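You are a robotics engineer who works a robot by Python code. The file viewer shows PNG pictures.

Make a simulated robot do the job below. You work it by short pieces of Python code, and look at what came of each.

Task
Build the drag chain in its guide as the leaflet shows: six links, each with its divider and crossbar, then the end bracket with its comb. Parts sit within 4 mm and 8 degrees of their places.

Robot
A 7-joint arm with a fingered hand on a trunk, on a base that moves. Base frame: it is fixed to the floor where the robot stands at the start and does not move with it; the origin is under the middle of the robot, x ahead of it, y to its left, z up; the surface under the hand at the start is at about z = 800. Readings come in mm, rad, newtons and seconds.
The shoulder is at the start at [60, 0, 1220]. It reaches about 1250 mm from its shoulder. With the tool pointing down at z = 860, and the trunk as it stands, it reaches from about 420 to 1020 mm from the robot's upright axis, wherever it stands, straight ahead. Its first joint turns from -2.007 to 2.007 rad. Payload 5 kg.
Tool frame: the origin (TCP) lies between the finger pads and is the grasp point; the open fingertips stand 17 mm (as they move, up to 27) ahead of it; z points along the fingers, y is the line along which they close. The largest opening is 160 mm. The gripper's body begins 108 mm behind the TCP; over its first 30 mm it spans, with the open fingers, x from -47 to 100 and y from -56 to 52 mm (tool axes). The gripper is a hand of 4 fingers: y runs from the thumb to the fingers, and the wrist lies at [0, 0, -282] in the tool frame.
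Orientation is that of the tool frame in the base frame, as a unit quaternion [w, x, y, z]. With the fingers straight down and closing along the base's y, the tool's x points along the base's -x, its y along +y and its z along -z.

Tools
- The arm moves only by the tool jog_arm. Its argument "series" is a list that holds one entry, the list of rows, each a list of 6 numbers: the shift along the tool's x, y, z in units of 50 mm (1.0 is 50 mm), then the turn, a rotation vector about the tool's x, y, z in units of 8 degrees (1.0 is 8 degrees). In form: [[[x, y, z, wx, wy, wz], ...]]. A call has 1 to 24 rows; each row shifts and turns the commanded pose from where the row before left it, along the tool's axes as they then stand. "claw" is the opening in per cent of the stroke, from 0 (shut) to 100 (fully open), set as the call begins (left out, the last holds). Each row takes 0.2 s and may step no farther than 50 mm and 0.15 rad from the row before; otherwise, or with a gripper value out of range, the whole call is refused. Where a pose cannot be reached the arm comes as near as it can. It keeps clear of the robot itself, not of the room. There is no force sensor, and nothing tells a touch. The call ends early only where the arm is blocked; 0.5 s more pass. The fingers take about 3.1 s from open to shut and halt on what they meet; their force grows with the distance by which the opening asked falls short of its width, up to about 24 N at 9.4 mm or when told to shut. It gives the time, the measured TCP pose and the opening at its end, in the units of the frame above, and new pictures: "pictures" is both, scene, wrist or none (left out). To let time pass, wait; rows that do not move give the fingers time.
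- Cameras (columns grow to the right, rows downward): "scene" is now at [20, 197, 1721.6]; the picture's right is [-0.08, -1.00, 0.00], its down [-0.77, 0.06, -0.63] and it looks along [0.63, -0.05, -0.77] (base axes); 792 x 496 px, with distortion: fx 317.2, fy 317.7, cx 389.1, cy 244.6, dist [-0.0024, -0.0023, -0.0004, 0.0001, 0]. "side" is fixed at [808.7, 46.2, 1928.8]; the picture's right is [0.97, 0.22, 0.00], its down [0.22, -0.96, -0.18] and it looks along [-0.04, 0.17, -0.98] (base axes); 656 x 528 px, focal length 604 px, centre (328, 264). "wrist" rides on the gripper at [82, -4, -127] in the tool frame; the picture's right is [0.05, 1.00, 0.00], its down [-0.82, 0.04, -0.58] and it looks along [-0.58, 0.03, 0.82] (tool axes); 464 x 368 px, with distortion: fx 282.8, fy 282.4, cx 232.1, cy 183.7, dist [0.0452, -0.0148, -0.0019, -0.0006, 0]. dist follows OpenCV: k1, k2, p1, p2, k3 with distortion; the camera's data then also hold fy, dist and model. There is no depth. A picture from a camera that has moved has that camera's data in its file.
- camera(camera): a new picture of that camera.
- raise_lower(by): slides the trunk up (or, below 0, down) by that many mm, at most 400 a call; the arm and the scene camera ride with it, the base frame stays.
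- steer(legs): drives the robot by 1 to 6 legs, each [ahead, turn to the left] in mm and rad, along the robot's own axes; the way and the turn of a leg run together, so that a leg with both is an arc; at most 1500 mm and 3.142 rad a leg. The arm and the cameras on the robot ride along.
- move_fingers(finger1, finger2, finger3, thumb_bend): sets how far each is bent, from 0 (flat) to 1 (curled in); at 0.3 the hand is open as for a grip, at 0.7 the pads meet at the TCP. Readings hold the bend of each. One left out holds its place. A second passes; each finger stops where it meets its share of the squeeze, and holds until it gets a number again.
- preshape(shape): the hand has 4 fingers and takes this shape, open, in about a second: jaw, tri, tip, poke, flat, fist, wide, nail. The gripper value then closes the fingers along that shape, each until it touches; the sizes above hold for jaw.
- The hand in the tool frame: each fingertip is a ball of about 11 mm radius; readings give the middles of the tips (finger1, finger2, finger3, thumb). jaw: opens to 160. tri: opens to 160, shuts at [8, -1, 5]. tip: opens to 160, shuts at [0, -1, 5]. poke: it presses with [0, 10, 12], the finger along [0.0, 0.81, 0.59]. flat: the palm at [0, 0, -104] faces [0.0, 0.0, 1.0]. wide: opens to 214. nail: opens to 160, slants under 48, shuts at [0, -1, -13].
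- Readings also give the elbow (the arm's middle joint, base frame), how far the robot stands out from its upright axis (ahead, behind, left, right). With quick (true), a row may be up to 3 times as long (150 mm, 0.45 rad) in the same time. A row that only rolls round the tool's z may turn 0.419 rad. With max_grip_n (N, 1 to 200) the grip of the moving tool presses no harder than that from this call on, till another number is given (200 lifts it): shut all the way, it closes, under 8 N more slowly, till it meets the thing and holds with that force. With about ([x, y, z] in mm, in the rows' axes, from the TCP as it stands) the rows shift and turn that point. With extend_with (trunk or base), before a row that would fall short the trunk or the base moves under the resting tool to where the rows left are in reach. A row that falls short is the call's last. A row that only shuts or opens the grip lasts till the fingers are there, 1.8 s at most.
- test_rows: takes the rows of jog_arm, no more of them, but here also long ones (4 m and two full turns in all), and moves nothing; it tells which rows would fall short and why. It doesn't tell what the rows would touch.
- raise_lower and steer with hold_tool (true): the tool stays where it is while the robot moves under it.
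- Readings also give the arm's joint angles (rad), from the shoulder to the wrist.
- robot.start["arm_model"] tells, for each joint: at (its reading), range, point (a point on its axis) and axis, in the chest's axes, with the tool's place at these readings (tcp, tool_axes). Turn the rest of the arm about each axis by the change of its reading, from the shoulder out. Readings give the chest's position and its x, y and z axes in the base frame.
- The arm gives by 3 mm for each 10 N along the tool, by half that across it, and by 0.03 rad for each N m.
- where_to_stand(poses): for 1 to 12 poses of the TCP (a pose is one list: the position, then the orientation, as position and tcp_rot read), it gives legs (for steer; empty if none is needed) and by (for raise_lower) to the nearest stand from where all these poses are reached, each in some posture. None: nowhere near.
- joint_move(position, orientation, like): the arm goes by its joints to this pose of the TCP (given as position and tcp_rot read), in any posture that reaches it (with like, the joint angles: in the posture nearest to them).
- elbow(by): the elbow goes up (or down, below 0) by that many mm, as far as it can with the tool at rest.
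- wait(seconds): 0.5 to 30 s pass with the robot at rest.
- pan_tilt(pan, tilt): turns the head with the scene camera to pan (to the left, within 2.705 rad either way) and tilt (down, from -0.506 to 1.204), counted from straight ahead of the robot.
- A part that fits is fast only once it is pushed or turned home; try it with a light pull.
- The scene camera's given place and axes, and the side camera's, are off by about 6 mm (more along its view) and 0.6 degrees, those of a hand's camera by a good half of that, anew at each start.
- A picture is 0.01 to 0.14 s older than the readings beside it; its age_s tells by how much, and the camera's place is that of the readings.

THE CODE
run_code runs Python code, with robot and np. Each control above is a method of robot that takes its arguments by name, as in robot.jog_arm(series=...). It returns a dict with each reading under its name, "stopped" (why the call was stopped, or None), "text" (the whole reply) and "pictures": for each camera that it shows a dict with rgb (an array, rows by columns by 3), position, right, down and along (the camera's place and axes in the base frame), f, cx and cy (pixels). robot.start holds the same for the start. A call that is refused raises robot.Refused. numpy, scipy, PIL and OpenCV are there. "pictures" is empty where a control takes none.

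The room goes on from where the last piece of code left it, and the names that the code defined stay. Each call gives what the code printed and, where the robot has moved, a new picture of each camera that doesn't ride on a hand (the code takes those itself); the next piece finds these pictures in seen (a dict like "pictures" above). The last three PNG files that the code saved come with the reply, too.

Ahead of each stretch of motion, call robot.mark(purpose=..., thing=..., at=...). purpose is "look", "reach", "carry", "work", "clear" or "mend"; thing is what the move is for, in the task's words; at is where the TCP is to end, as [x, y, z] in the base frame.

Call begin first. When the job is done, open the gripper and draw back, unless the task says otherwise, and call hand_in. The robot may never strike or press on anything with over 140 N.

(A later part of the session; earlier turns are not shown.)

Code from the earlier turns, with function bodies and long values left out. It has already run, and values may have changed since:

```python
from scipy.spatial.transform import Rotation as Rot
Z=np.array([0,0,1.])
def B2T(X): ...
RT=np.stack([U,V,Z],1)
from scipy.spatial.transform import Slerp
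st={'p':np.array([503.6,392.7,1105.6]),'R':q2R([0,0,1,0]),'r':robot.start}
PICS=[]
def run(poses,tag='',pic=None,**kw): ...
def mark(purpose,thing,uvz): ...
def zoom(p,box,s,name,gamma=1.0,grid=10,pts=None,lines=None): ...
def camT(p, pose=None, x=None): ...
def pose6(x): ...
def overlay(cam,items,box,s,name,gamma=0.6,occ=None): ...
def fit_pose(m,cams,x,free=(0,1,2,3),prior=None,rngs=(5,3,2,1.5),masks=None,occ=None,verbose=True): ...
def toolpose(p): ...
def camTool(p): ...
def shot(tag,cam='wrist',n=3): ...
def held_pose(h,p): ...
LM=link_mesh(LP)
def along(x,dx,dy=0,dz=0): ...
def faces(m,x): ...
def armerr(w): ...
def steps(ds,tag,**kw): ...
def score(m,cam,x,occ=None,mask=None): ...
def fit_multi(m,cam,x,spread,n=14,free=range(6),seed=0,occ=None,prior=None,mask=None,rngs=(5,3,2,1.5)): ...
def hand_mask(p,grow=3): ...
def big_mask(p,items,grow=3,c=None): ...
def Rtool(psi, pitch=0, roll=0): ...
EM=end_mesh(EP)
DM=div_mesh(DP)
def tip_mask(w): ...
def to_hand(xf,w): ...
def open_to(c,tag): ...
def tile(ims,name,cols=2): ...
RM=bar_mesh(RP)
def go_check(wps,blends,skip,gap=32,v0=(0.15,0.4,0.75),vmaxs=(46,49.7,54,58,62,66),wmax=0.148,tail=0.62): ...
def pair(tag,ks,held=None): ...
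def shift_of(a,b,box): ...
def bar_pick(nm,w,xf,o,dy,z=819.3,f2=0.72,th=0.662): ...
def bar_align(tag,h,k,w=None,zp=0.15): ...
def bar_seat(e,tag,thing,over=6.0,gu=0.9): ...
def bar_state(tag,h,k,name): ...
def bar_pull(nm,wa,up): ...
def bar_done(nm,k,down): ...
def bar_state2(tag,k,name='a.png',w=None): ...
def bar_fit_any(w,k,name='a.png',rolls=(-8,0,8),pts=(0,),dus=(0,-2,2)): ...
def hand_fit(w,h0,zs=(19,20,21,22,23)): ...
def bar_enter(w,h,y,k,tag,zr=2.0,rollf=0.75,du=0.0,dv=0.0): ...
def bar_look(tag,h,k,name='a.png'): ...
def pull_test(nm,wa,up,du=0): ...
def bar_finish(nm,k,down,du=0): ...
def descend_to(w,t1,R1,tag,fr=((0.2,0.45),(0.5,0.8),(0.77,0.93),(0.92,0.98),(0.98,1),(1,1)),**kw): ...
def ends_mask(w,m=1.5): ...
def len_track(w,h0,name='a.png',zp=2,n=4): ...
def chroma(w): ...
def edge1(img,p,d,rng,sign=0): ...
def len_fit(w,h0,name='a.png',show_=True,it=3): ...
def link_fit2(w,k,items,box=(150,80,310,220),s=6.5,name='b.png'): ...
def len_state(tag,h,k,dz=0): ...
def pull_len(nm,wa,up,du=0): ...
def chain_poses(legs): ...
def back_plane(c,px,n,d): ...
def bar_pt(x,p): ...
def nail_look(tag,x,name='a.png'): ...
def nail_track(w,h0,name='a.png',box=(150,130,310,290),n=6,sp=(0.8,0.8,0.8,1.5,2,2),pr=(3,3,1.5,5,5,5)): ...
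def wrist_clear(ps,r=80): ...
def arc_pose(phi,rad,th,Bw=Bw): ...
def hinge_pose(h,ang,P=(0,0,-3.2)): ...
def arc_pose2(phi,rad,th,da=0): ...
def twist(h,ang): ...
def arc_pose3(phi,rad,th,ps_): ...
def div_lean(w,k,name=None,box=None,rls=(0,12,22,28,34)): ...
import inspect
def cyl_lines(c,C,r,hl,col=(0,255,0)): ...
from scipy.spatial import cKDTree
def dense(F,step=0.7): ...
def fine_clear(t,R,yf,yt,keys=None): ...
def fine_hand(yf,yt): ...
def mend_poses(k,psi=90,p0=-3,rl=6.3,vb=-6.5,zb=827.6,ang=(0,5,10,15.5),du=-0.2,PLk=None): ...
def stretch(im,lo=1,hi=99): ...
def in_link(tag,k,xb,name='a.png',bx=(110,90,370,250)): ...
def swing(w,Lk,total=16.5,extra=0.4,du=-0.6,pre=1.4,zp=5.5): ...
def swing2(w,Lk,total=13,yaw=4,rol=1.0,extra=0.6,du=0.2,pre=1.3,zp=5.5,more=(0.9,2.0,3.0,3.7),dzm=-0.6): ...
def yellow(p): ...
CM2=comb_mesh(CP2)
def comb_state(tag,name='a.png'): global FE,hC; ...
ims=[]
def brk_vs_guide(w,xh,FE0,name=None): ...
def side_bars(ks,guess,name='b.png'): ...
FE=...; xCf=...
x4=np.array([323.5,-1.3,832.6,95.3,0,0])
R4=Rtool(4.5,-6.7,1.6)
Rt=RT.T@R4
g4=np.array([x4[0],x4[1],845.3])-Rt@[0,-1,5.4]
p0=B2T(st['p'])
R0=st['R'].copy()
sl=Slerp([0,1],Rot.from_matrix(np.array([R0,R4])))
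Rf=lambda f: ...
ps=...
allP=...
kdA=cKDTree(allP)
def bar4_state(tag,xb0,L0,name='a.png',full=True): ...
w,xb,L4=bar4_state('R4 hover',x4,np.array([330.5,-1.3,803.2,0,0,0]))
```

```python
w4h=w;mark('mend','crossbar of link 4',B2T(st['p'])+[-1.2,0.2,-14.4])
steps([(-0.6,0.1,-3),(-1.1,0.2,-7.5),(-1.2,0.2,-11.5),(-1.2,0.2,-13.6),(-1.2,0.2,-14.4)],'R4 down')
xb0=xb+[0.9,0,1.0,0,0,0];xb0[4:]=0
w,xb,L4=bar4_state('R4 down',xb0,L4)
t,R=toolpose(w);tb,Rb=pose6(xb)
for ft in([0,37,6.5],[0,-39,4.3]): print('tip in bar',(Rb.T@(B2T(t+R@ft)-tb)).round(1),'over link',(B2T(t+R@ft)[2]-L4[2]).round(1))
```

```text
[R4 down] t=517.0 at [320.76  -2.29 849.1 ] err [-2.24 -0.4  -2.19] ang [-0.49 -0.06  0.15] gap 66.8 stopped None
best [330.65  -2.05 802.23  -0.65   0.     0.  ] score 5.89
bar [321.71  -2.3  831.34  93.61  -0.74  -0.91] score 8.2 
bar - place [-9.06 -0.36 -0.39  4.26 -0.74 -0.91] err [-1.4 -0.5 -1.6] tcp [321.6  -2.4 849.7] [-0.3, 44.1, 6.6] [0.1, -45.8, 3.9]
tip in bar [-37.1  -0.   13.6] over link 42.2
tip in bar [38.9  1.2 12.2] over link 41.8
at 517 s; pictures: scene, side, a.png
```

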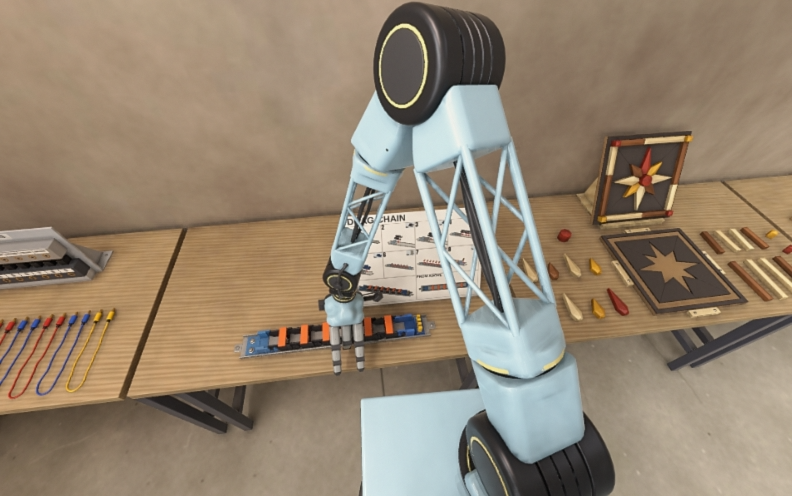

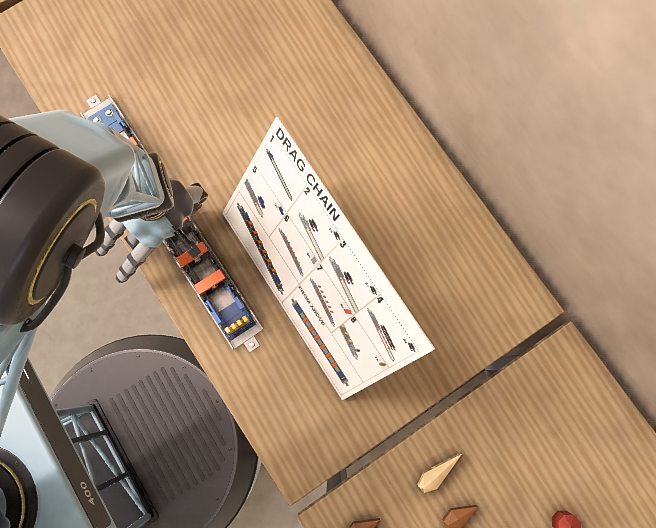

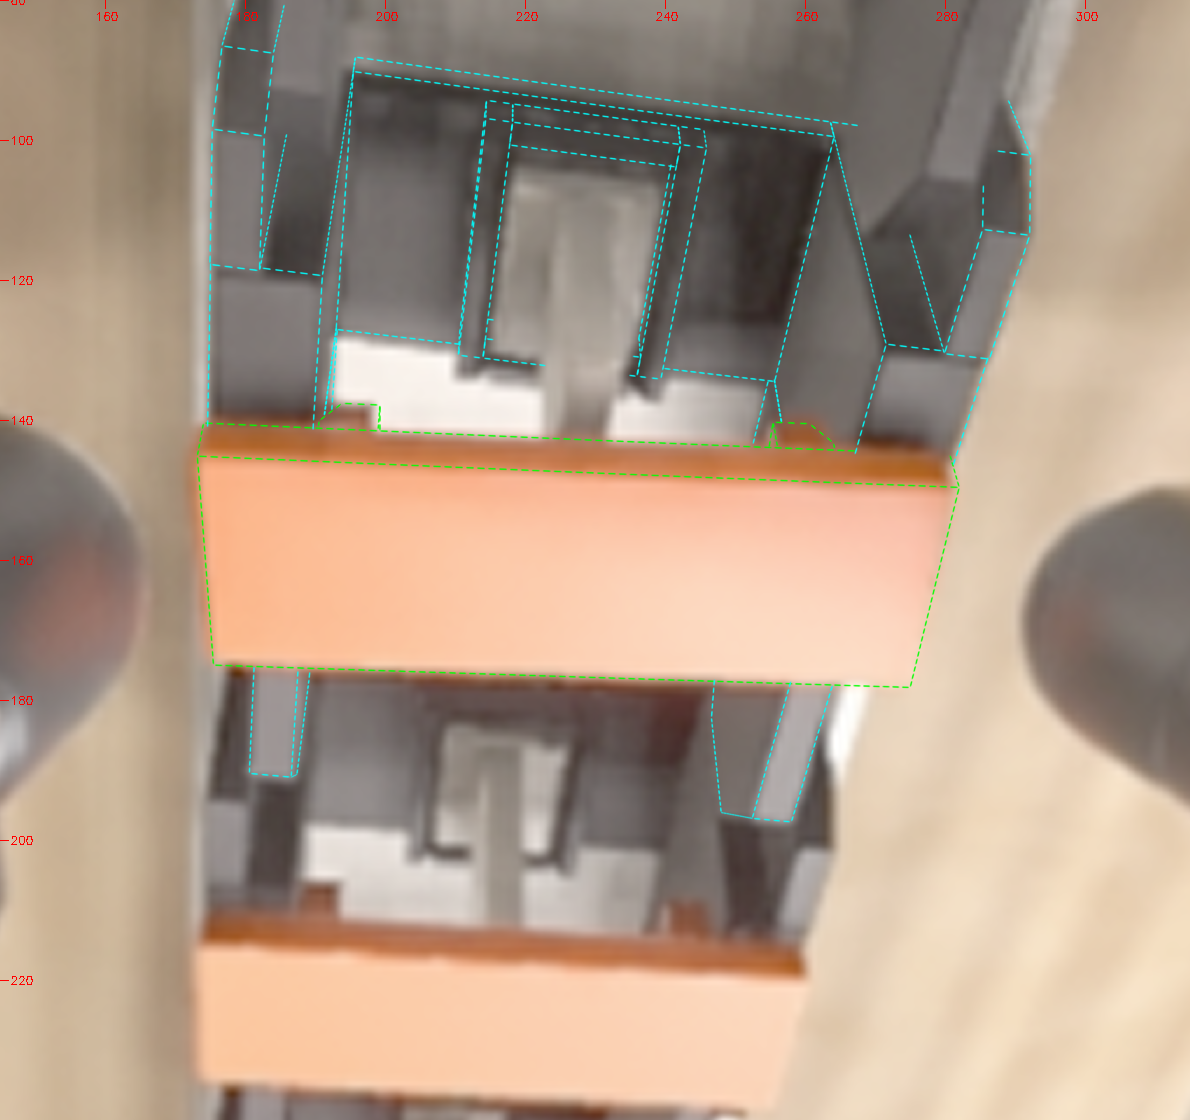

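```python
r=open_to(0,'R4 pinch');print(r['bend'],r['fingertips'])
gp=r['fingertips'][1][1]-r['fingertips'][3][1]
if 71<gp<77:
    p0=st['p'].copy();R0=st['R'].copy();ps=[]
    for d,f in(((0,0,1.6),0.1),((1.8,0,2.5),0.35),((4.8,0.1,2.5),0.7),((7.3,0.2,2.5),0.93),((8.2,0.2,2.5),1)):
        ps.append((p0+RT@np.array(d),Rot.from_rotvec(Z*np.radians(-4.8*f)).as_matrix()@R0))
    mark('mend','crossbar of link 4',B2T(ps[-1][0])-[0,0,3])
    run(ps,'R4 over')
    w,xb,L4=bar4_state('R4 over',np.r_[L4[:3]+[0,0,31.8],90+L4[3],0,0],L4)
```

```text
[R4 pinch] t=518.5 at [321.25  -2.52 849.1 ] err [-1.75 -0.62 -2.19] ang [-0.24 -0.07  0.13] gap 51.4 stopped None
[0.14, 0.57, 0.14, 0.57] [[29.5, 110.7, -4.7], [0.4, 35.7, 5.7], [-30.0, 111.0, -4.3], [-0.7, -39.2, 4.6]]
[R4 over] t=520.0 at [328.68  -2.4  853.6 ] err [-2.52 -0.7  -0.19] ang [-0.2  -0.01  0.06] gap 51.4 stopped None
best [329.74  -2.89 802.61  -0.32   0.     0.  ] score 5.35
bar [326.17  -3.01 833.26  91.54   2.42  14.69] score 7.8 
bar - place [-1.55  0.26  0.88  1.85  2.42 14.69] err [-1.6 -0.4  0. ] tcp [329.6  -2.1 853.8] [0.4, 35.7, 5.7] [-0.7, -39.2, 4.6]
at 520 s; pictures: scene, side, a.png
```

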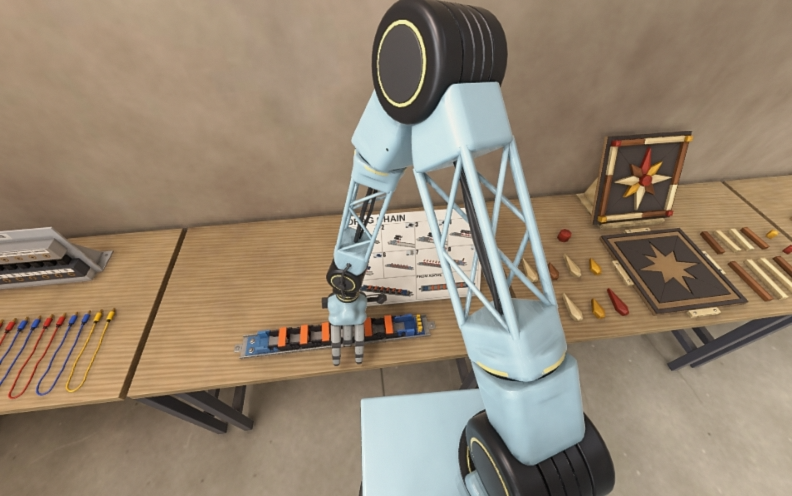

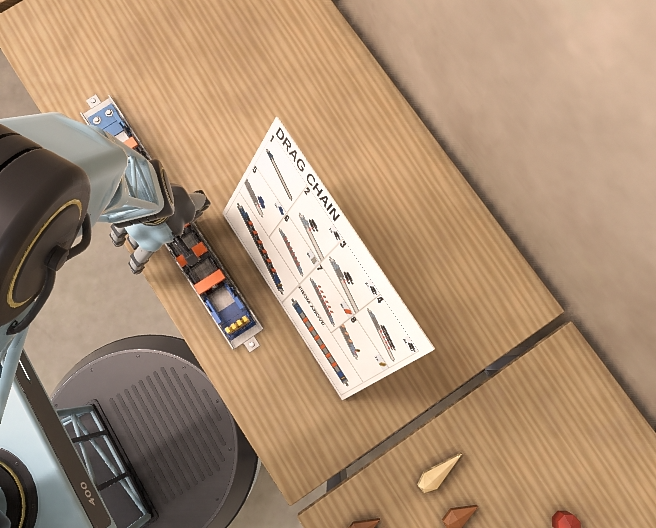

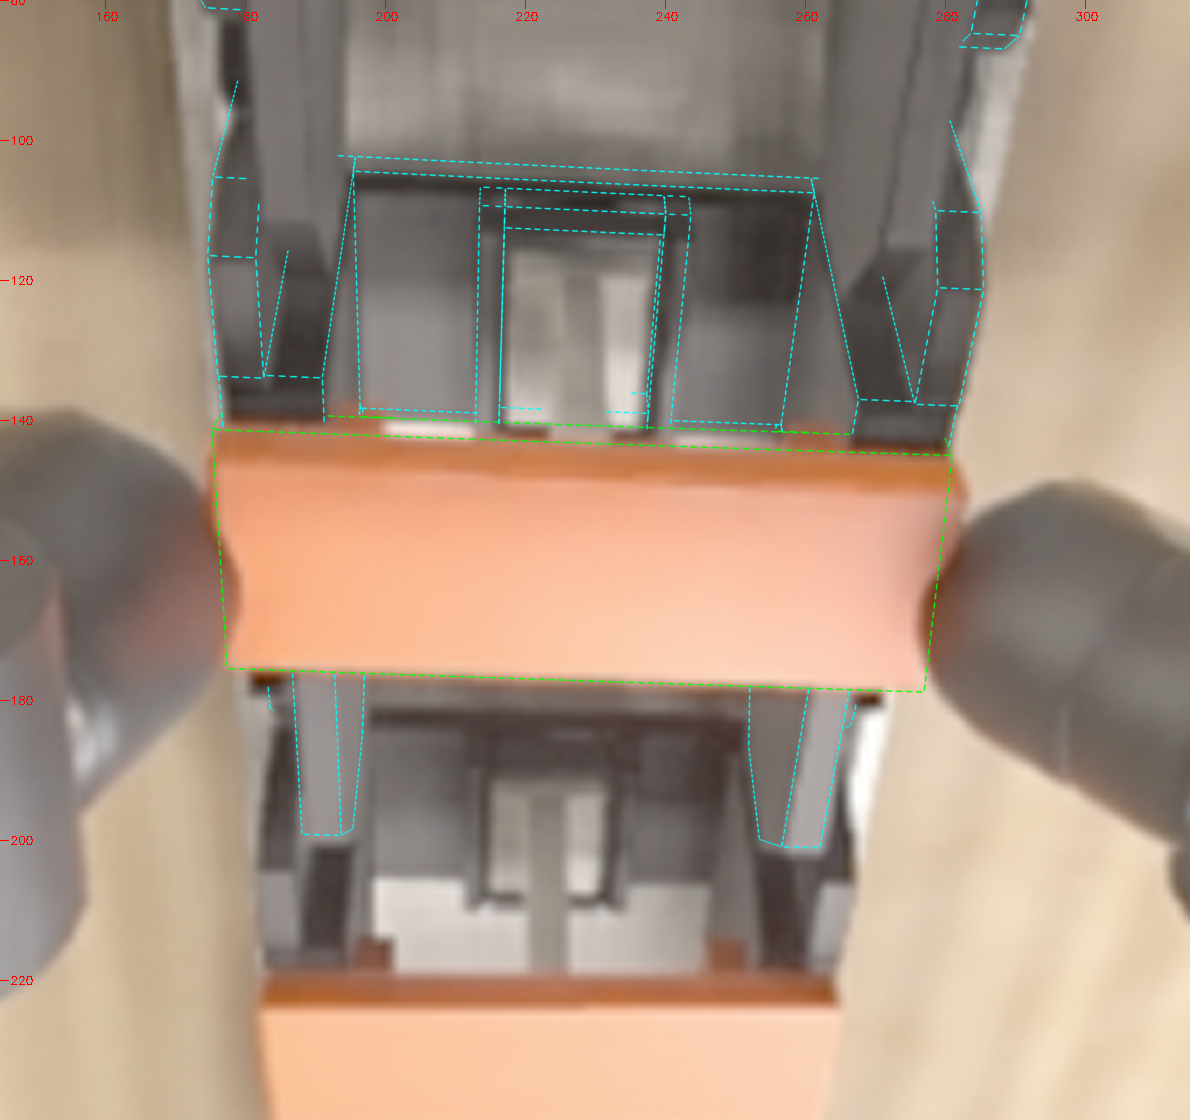

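```python
wprev=[p for p in PICS if p['tag']=='R4 down'][-1]
xprev=np.array([321.9,-2.3,831.6,94.2,0,0]);h0=to_hand(xprev,wprev)
def bar4_held(w,h0,L0,name='a.png'):
    ct=camTool(w);mk=ends_mask(w)
    h=fit_multi(RM,ct,h0,[0.5,0.6,0.5,0.7,0.3,0.7],n=8,prior=[2,2,1.0,2,0.8,1.5],mask=mk,rngs=(2,1.5,1.2));xb=held_pose(h,w);c=camT(w)
    occ=np.vstack([faces(RM,xb)]+[faces(LM,along(L0,d)) for d in(-62,62)]+[faces(RM,np.r_[along(L0,d,0,29.5)[:3],90,0,0]) for d in(-62,62)]+[faces(DM,along(L0,0,0,4.6))])
    Lk=fit_multi(LM,c,L0,[1,0.7,0.3,0.3,0,0],n=8,free=(0,1,2,3),prior=[3,3,0.7,0.7,1,1],occ=occ,mask=hand_mask(w),rngs=(2.5,1.5,1.2))
    print('bar - place',np.r_[along(xb,0,0,8)[:3]-along(Lk,0,0,37.5)[:3],xb[3]-Lk[3]-90,xb[4:]].round(2),'err',armerr(w).round(1),'tcp',B2T(toolpose(w)[0]).round(1),w['r']['fingertips'][1],w['r']['fingertips'][3])
    overlay(c,[(RM,xb,(0,255,0)),(LM,Lk,(0,255,255))],(145,80,315,240),7,name,0.55,occ=np.vstack([occ,faces(LM,Lk)]));return h,xb,Lk
h4,xb,L4=bar4_held(w,h0,L4)
```

```text
best [  2.9    0.    16.83 -89.78   1.7  171.19] score 7.75
best [329.64  -3.09 802.77  -0.1    0.     0.  ] score 5.69
bar - place [ 0.56  0.53  4.51 -0.41  0.03 -2.13] err [-1.6 -0.4  0. ] tcp [329.6  -2.1 853.8] [0.4, 35.7, 5.7] [-0.7, -39.2, 4.6]
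at 520 s; pictures: a.png
```

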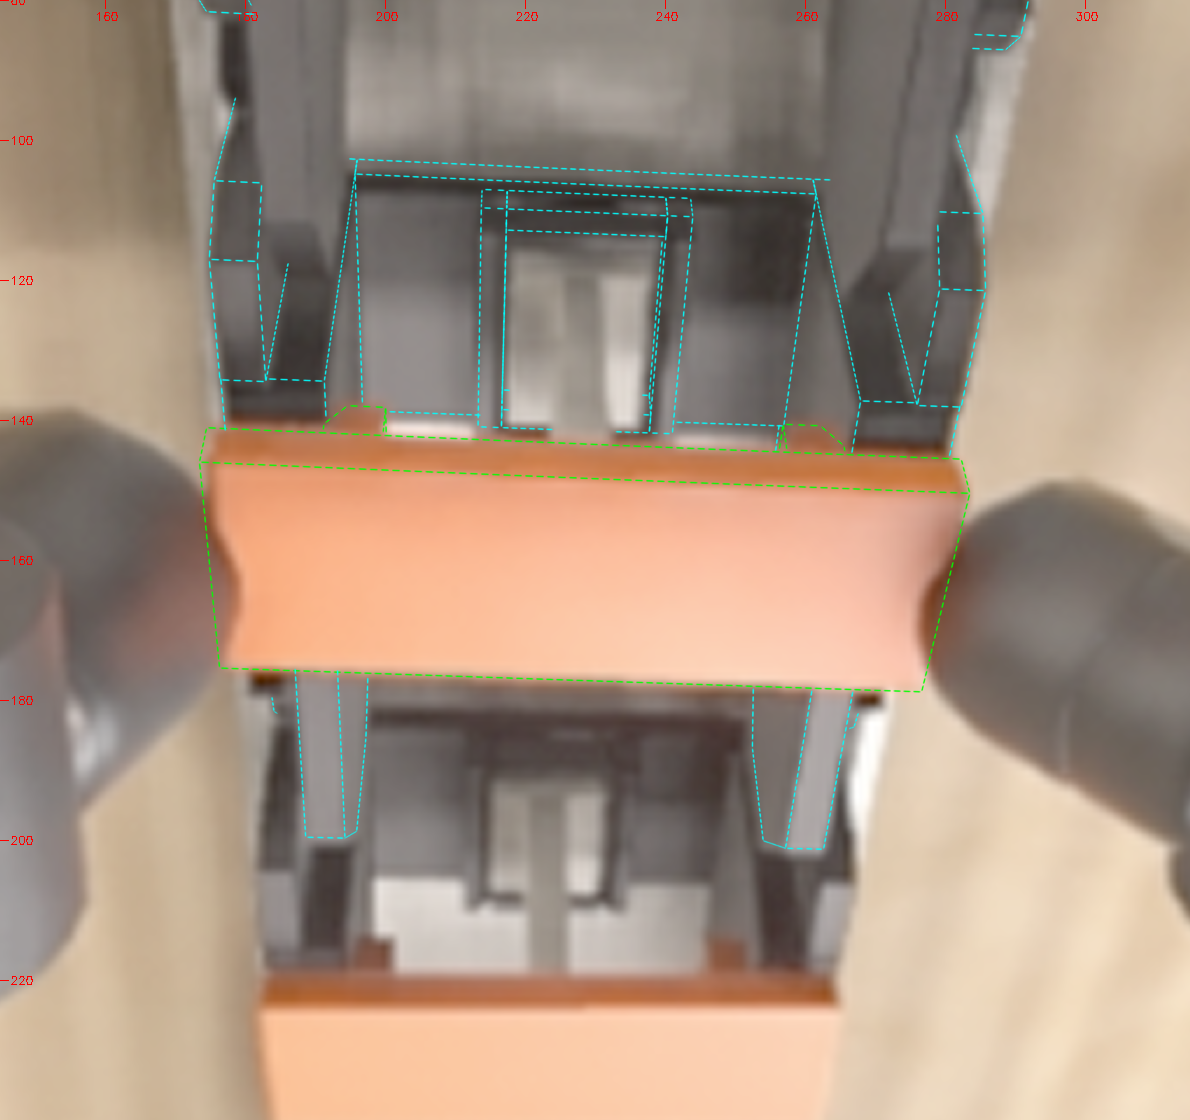

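```python
mark('work','crossbar of link 4',B2T(st['p'])+[-0.2,-0.4,-6.8])
steps([(-0.2,-0.4,-1.8),(-0.2,-0.4,-3.8),(-0.2,-0.4,-5.4),(-0.2,-0.4,-6.4),(-0.2,-0.4,-6.8)],'R4 press')
w=shot('R4 press');h4,xb,L4=bar4_held(w,h4,L4);wa=w
```

```text
[R4 press] t=521.4 at [330.4   -3.94 847.9 ] err [-0.6  -1.84  0.91] ang [-0.21 -0.01  0.02] gap 51.4 stopped None
best [  3.42  -0.63  13.92 -89.46   1.58 170.39] score 7.76
best [330.46  -3.95 802.52  -0.3    0.     0.  ] score 5.90
bar - place [ 1.21  0.5   1.71 -0.53  0.14 -2.91] err [-0.7 -1.6  1. ] tcp [330.3  -3.7 848. ] [0.0, 34.3, 6.0] [-0.7, -39.2, 4.6]
at 521 s; pictures: scene, side, a.png
```

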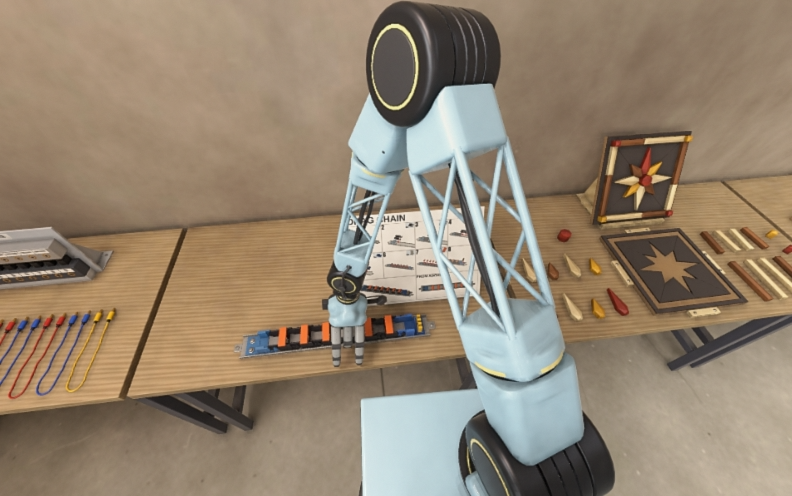

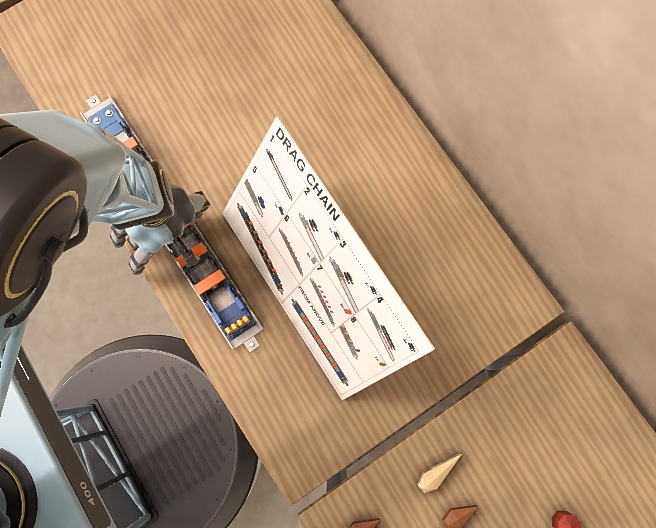

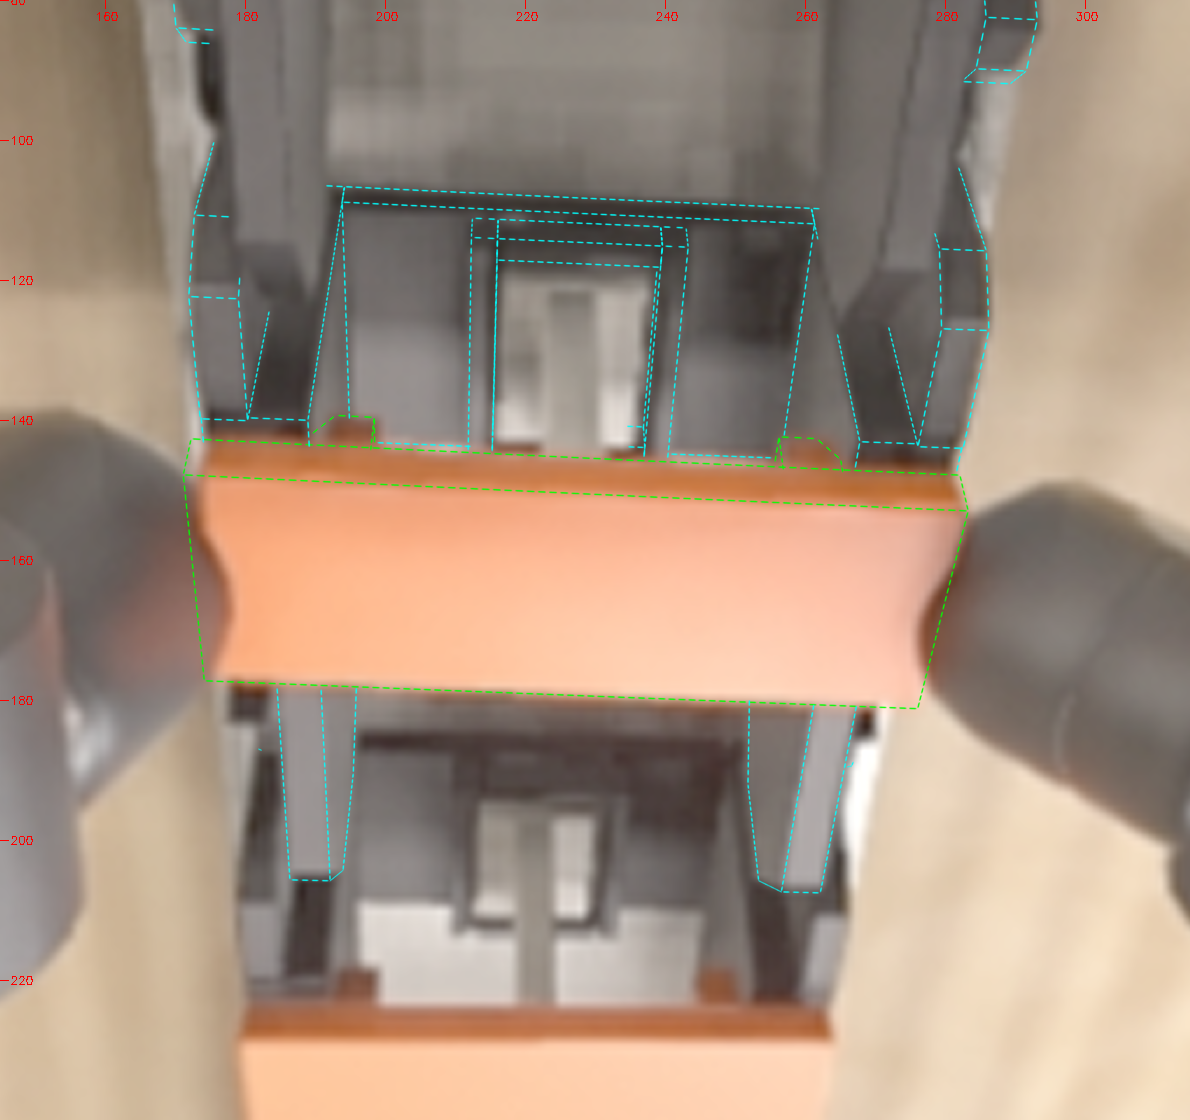

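```python
mark('work','crossbar of link 4',B2T(st['p'])+[0,0.3,6.3])
wb=pull_len('R4',wa,6.3)
h4b,xb,L4b=bar4_held(wb,h4+[0,0,2,0,0,0],L4+[0,0,1.5,0,0,0])
tile([zoom(a,(150,90,310,250),5,None,0.55) for a in(wa,wb)],'b.png')
```

```text
[R4 pull] t=522.4 at [332.08  -2.22 852.8 ] err [ 1.08 -0.12 -0.49] ang [-0.21 -0.01  0.02] gap 51.4 stopped None
hand rose 5.0 [[30.9, 95.4, 3.6], [-0.1, 36.4, 5.6], [-30.7, 94.5, 4.4], [-0.7, -39.2, 4.6]]
bar lug L [ 0.91  0.8  -2.2 ]
bar lug R [ 0.97 -0.4  -2.  ]
link L [ 0.94  1.4  -2.4 ]
link R [ 0.89 -0.6  -1.8 ]
link far [0.79 0.6  2.6 ]
link far R [ 0.9  0.6 -2.2]
prev bar [ 0.96  1.2  -3.6 ]
best [  2.64  -0.45  16.08 -89.21   2.1  174.58] score 7.47
best [330.12  -3.32 805.28   0.15   0.     0.  ] score 4.92
bar - place [ 2.68  0.67  1.93 -1.28 -0.25  1.21] err [ 0.9 -0.5 -0.3] tcp [331.9  -2.6 853. ] [-0.1, 36.4, 5.6] [-0.7, -39.2, 4.6]
at 522 s; pictures: scene, side, a.png, b.png
```

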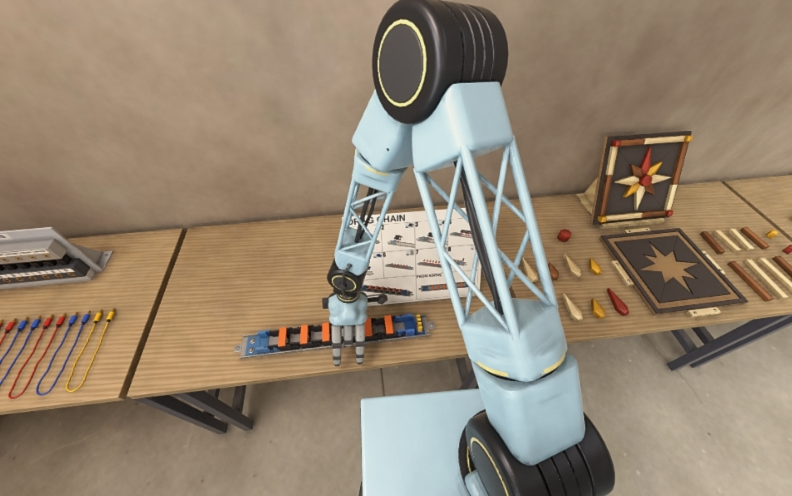

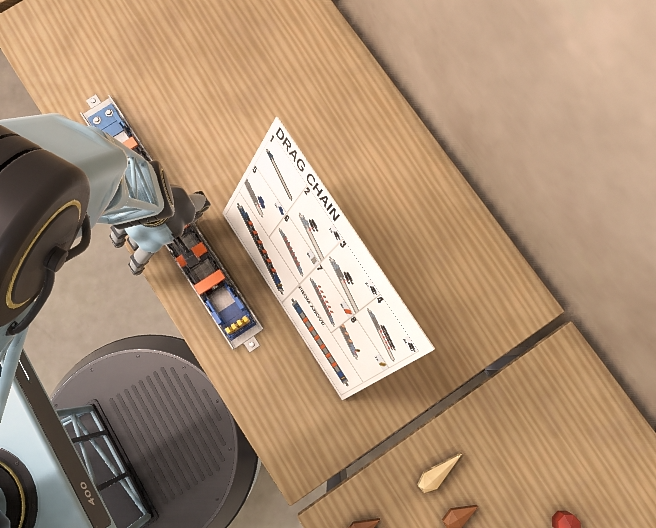

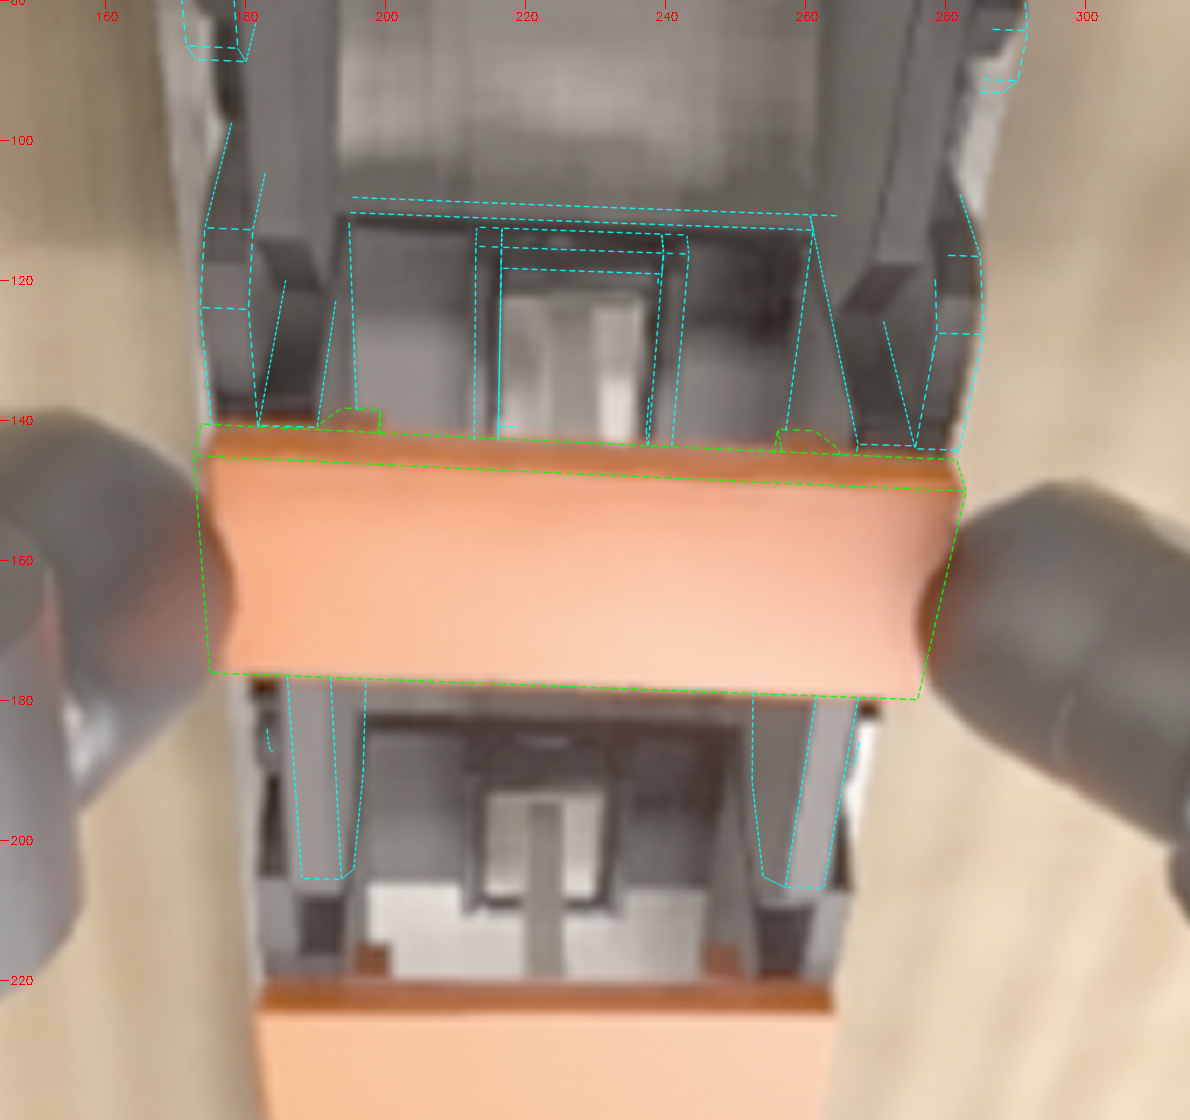

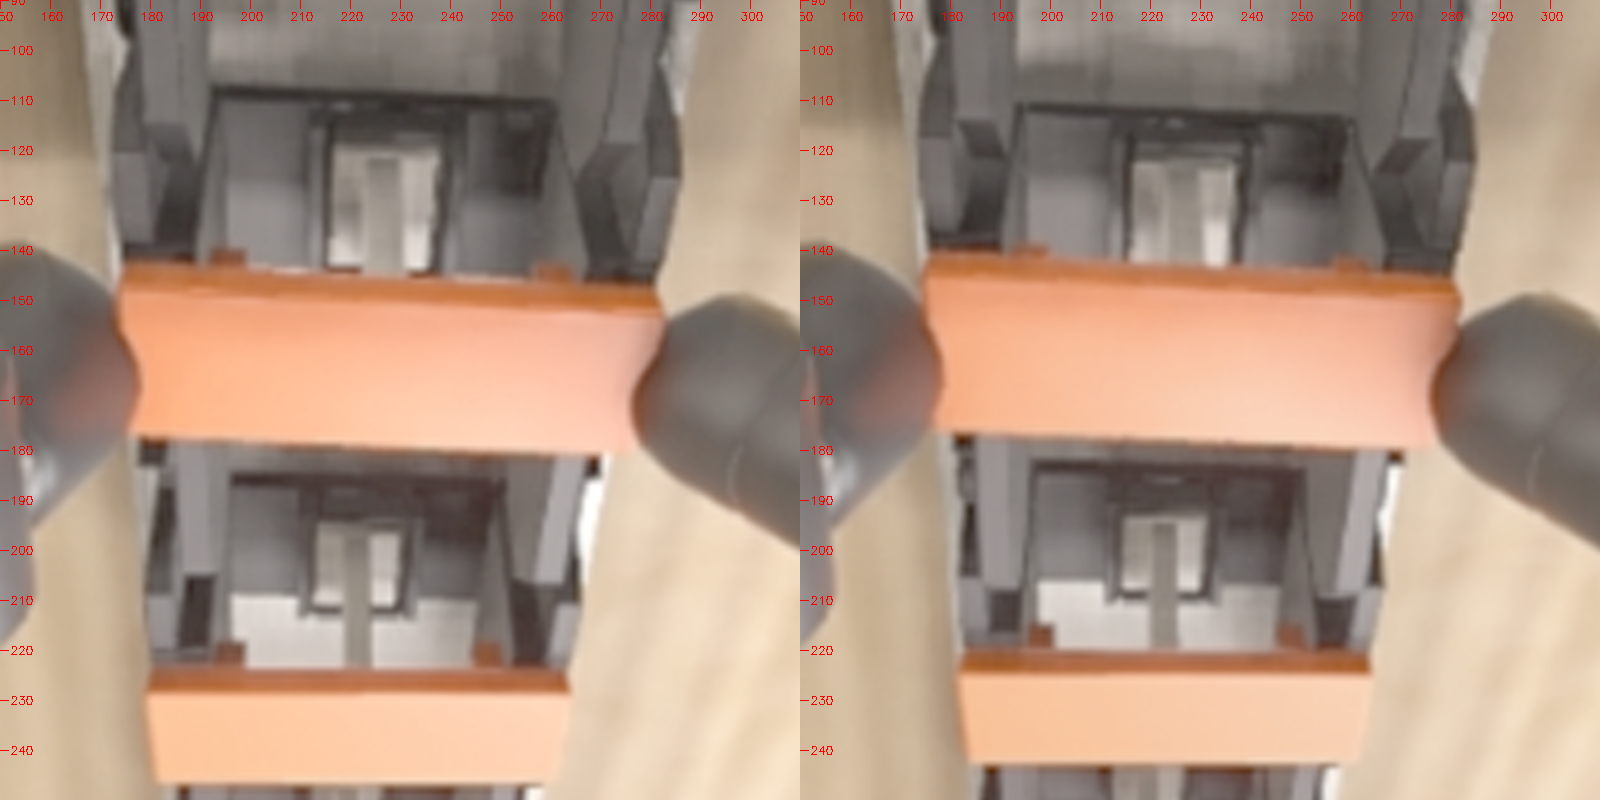

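```python
mark('work','crossbar of link 4',B2T(st['p'])+[-0.6,0,-3.2])
steps([(-0.2,0,-1.2),(-0.5,0,-2.5),(-0.6,0,-3.2)],'R4 back')
w=shot('R4 back');h4,xb,L4=bar4_held(w,h4+[0,0,2,0,0,0],L4);print(L4)
tile([zoom(a,(150,90,310,250),5,None,0.55) for a in(wa,w)],'b.png')
for n_,box in(('link plate',(196,104,258,122)),('link far',(182,190,200,212)),('link far R',(250,190,268,214)),('prev plate',(198,183,250,215)),('prev bar',(180,216,270,236))): print(n_,shift_of(wa,w,box))
```

```text
[R4 back] t=523.1 at [330.9  -3.6 850.2] err [ 0.51 -1.5   0.11] ang [-0.21 -0.01  0.02] gap 51.4 stopped None
best [  3.5   -0.47  15.68 -90.01   1.42 171.02] score 7.59
best [330.81  -4.27 803.32  -0.27   0.     0.  ] score 6.06
bar - place [ 1.    0.48  1.53  0.02  0.33 -2.27] err [ 0.1 -1.7  0.3] tcp [330.5  -3.8 850.3] [-0.1, 36.4, 5.6] [-0.7, -39.2, 4.6]
[330.81  -4.27 803.32  -0.27   0.     0.  ]
link plate [ 0.97 -0.2  -1.6 ]
link far [ 0.99  0.6  -1.8 ]
link far R [ 0.98  0.2  -2.2 ]
prev plate [ 0.99  0.4  -1.6 ]
prev bar [ 0.99  0.4  -2.  ]
at 523 s; pictures: scene, side, a.png, b.png
```

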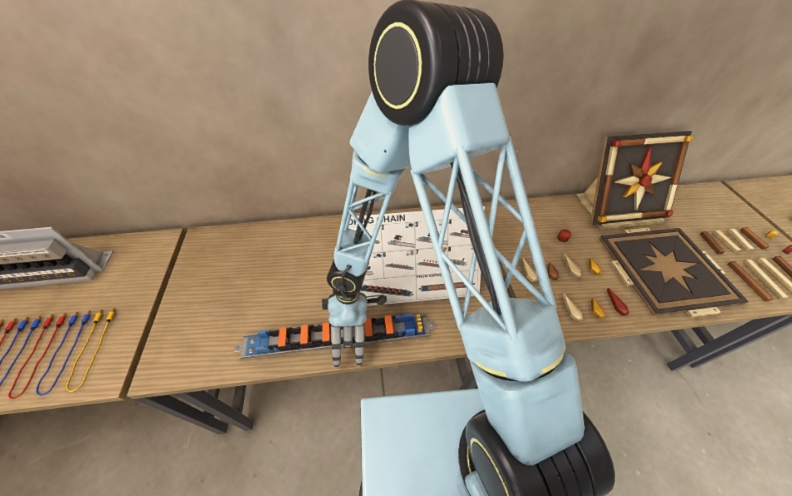

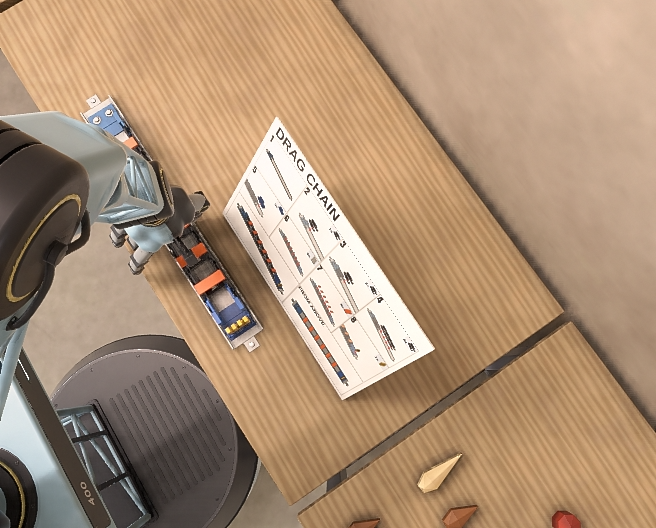

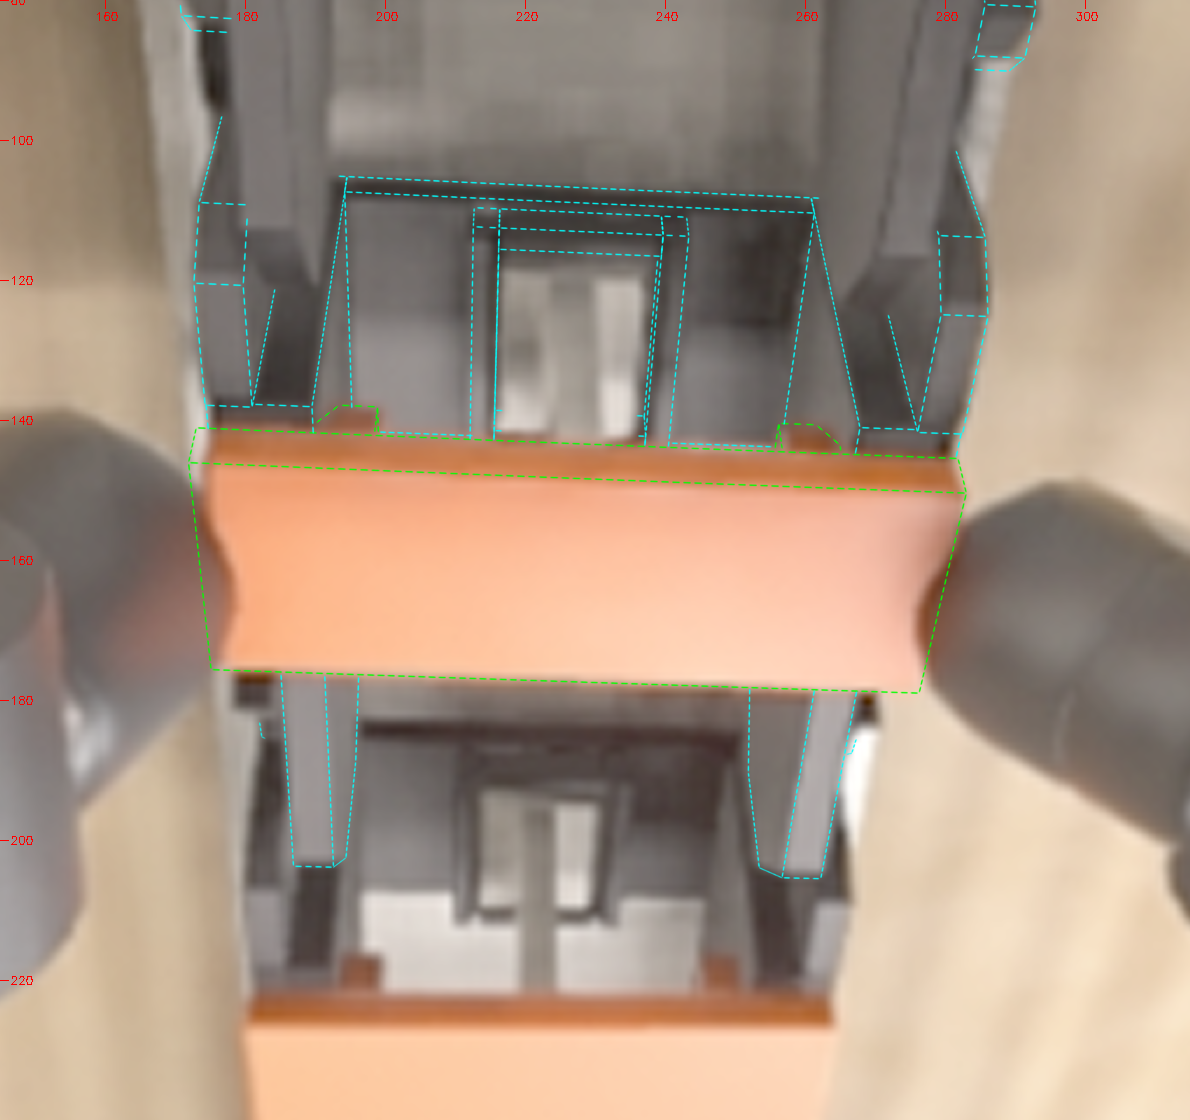

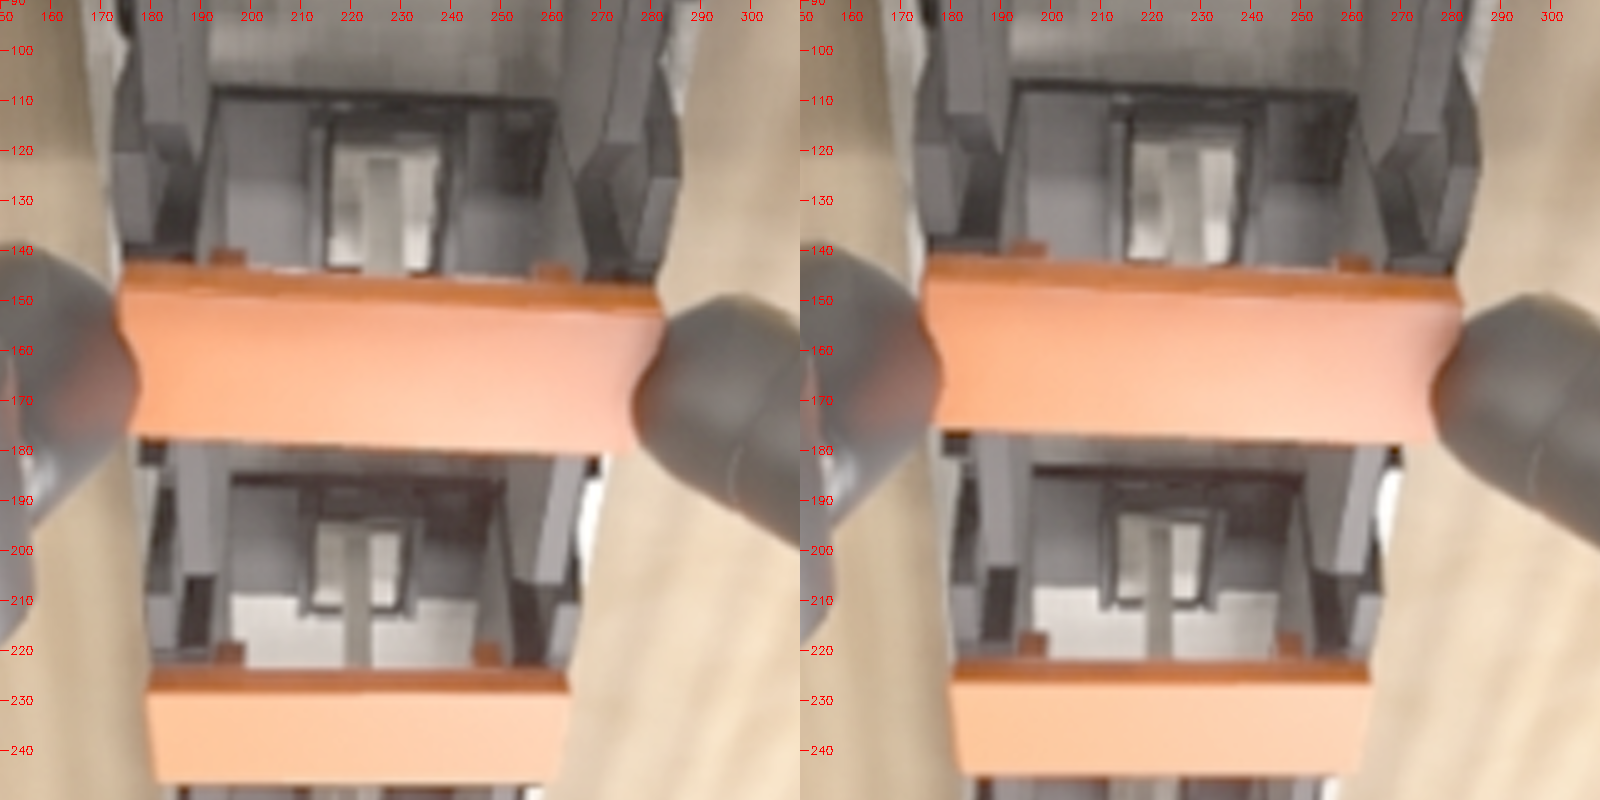

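```python
mark('clear','crossbar of link 4',B2T(st['p']))
r=open_to(42,'R4 open');print(r['fingertips'],r['bend'])
def bar_rest(tag,L0,name='a.png',w=None):
    w=w or shot(tag);c=camT(w);hm=hand_mask(w);xb0=np.r_[along(L0,0,0,29.5)[:3],90+L0[3],0,0]
    occ=np.vstack([faces(RM,xb0)]+[faces(LM,along(L0,d)) for d in(-62,62)]+[faces(RM,np.r_[along(L0,-62,0,29.5)[:3],90,0,0])]+[faces(DM,along(L0,0,0,4.6))])
    Lk=fit_multi(LM,c,L0,[1.2,0.9,0.3,0.3,0,0],n=10,free=(0,1,2,3),prior=[3,3,0.7,0.7,1,1],occ=occ,mask=hm|big_mask(w,[faces(RM,xb0)],3,c),rngs=(3,2,1.5,1.2))
    xb0=np.r_[along(Lk,0,0,29.5)[:3],90+Lk[3],0,0]
    xb=fit_multi(RM,c,xb0,[0.6,0.4,0,0.5,0,0],n=6,free=(0,1,3),prior=[3,3,1,4,1,1],mask=tip_mask(w),occ=faces(LM,Lk),rngs=(2.5,1.5,1.2))
    t,R=toolpose(w);tb,Rb=pose6(xb)
    print('bar - place',np.r_[(xb-xb0)[:2],xb[3]-xb0[3]].round(2),'err',armerr(w).round(1),'tcp',B2T(t).round(1),'tips in bar',[(Rb.T@(B2T(t+R@ft)-tb)).round(1).tolist() for ft in([0,37,6.5],[0,-39,4.3])])
    overlay(c,[(RM,xb,(0,255,0)),(LM,Lk,(0,255,255))],(145,80,315,240),7,name,0.55,occ=np.vstack([faces(RM,xb),faces(LM,Lk)]));return w,xb,Lk
w,xb,L4=bar_rest('R4 open',L4)
if r['finger_gap']>63:
    mark('reach','crossbar of link 5',B2T(st['p'])+[61.6,0.6,0.6])
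    steps([(5,0,1.5),(18,0.2,3),(36,0.4,3),(51,0.6,2),(58.5,0.6,1.1),(61,0.6,0.7),(61.6,0.6,0.6)],'to bar 5')
    w,xb,L5=bar_rest('R5 at',L4+[61.6,0.8,0,0,0,0],'b.png')
```

```text
[R4 open] t=524.7 at [330.63  -3.31 849.9 ] err [ 0.23 -1.21 -0.19] ang [-0.21 -0.01  0.02] gap 66.6 stopped None
[[30.1, 120.4, -10.5], [-0.7, 44.1, 5.4], [-30.5, 122.5, -14.1], [-0.4, -46.7, 3.7]] [0.04, 0.53, 0.02, 0.53]
best [331.1   -4.43 803.33  -0.23   0.     0.  ] score 6.22
best [331.13  -4.48 832.83  89.12   0.     0.  ] score 7.38
bar - place [ 0.03 -0.04 -0.65] err [ 0.1 -1.7 -0.2] tcp [330.5  -3.8 849.9] tips in bar [[-36.5, 0.9, 11.8], [39.6, 1.7, 11.6]]
[to bar 5] t=526.6 at [392.23  -1.55 849.7 ] err [ 0.24 -0.05 -0.99] ang [-0.2  -0.01  0.06] gap 66.6 stopped None
best [392.38  -3.4  803.05  -0.32   0.     0.  ] score 6.23
best [392.26  -3.44 832.55  89.51   0.     0.  ] score 7.58
bar - place [-0.12 -0.04 -0.17] err [ 0.3 -0.2 -1. ] tcp [392.3  -1.7 849.6] tips in bar [[-35.4, 0.5, 11.7], [40.6, 0.7, 11.7]]
at 527 s; pictures: scene, side, a.png, b.png
```

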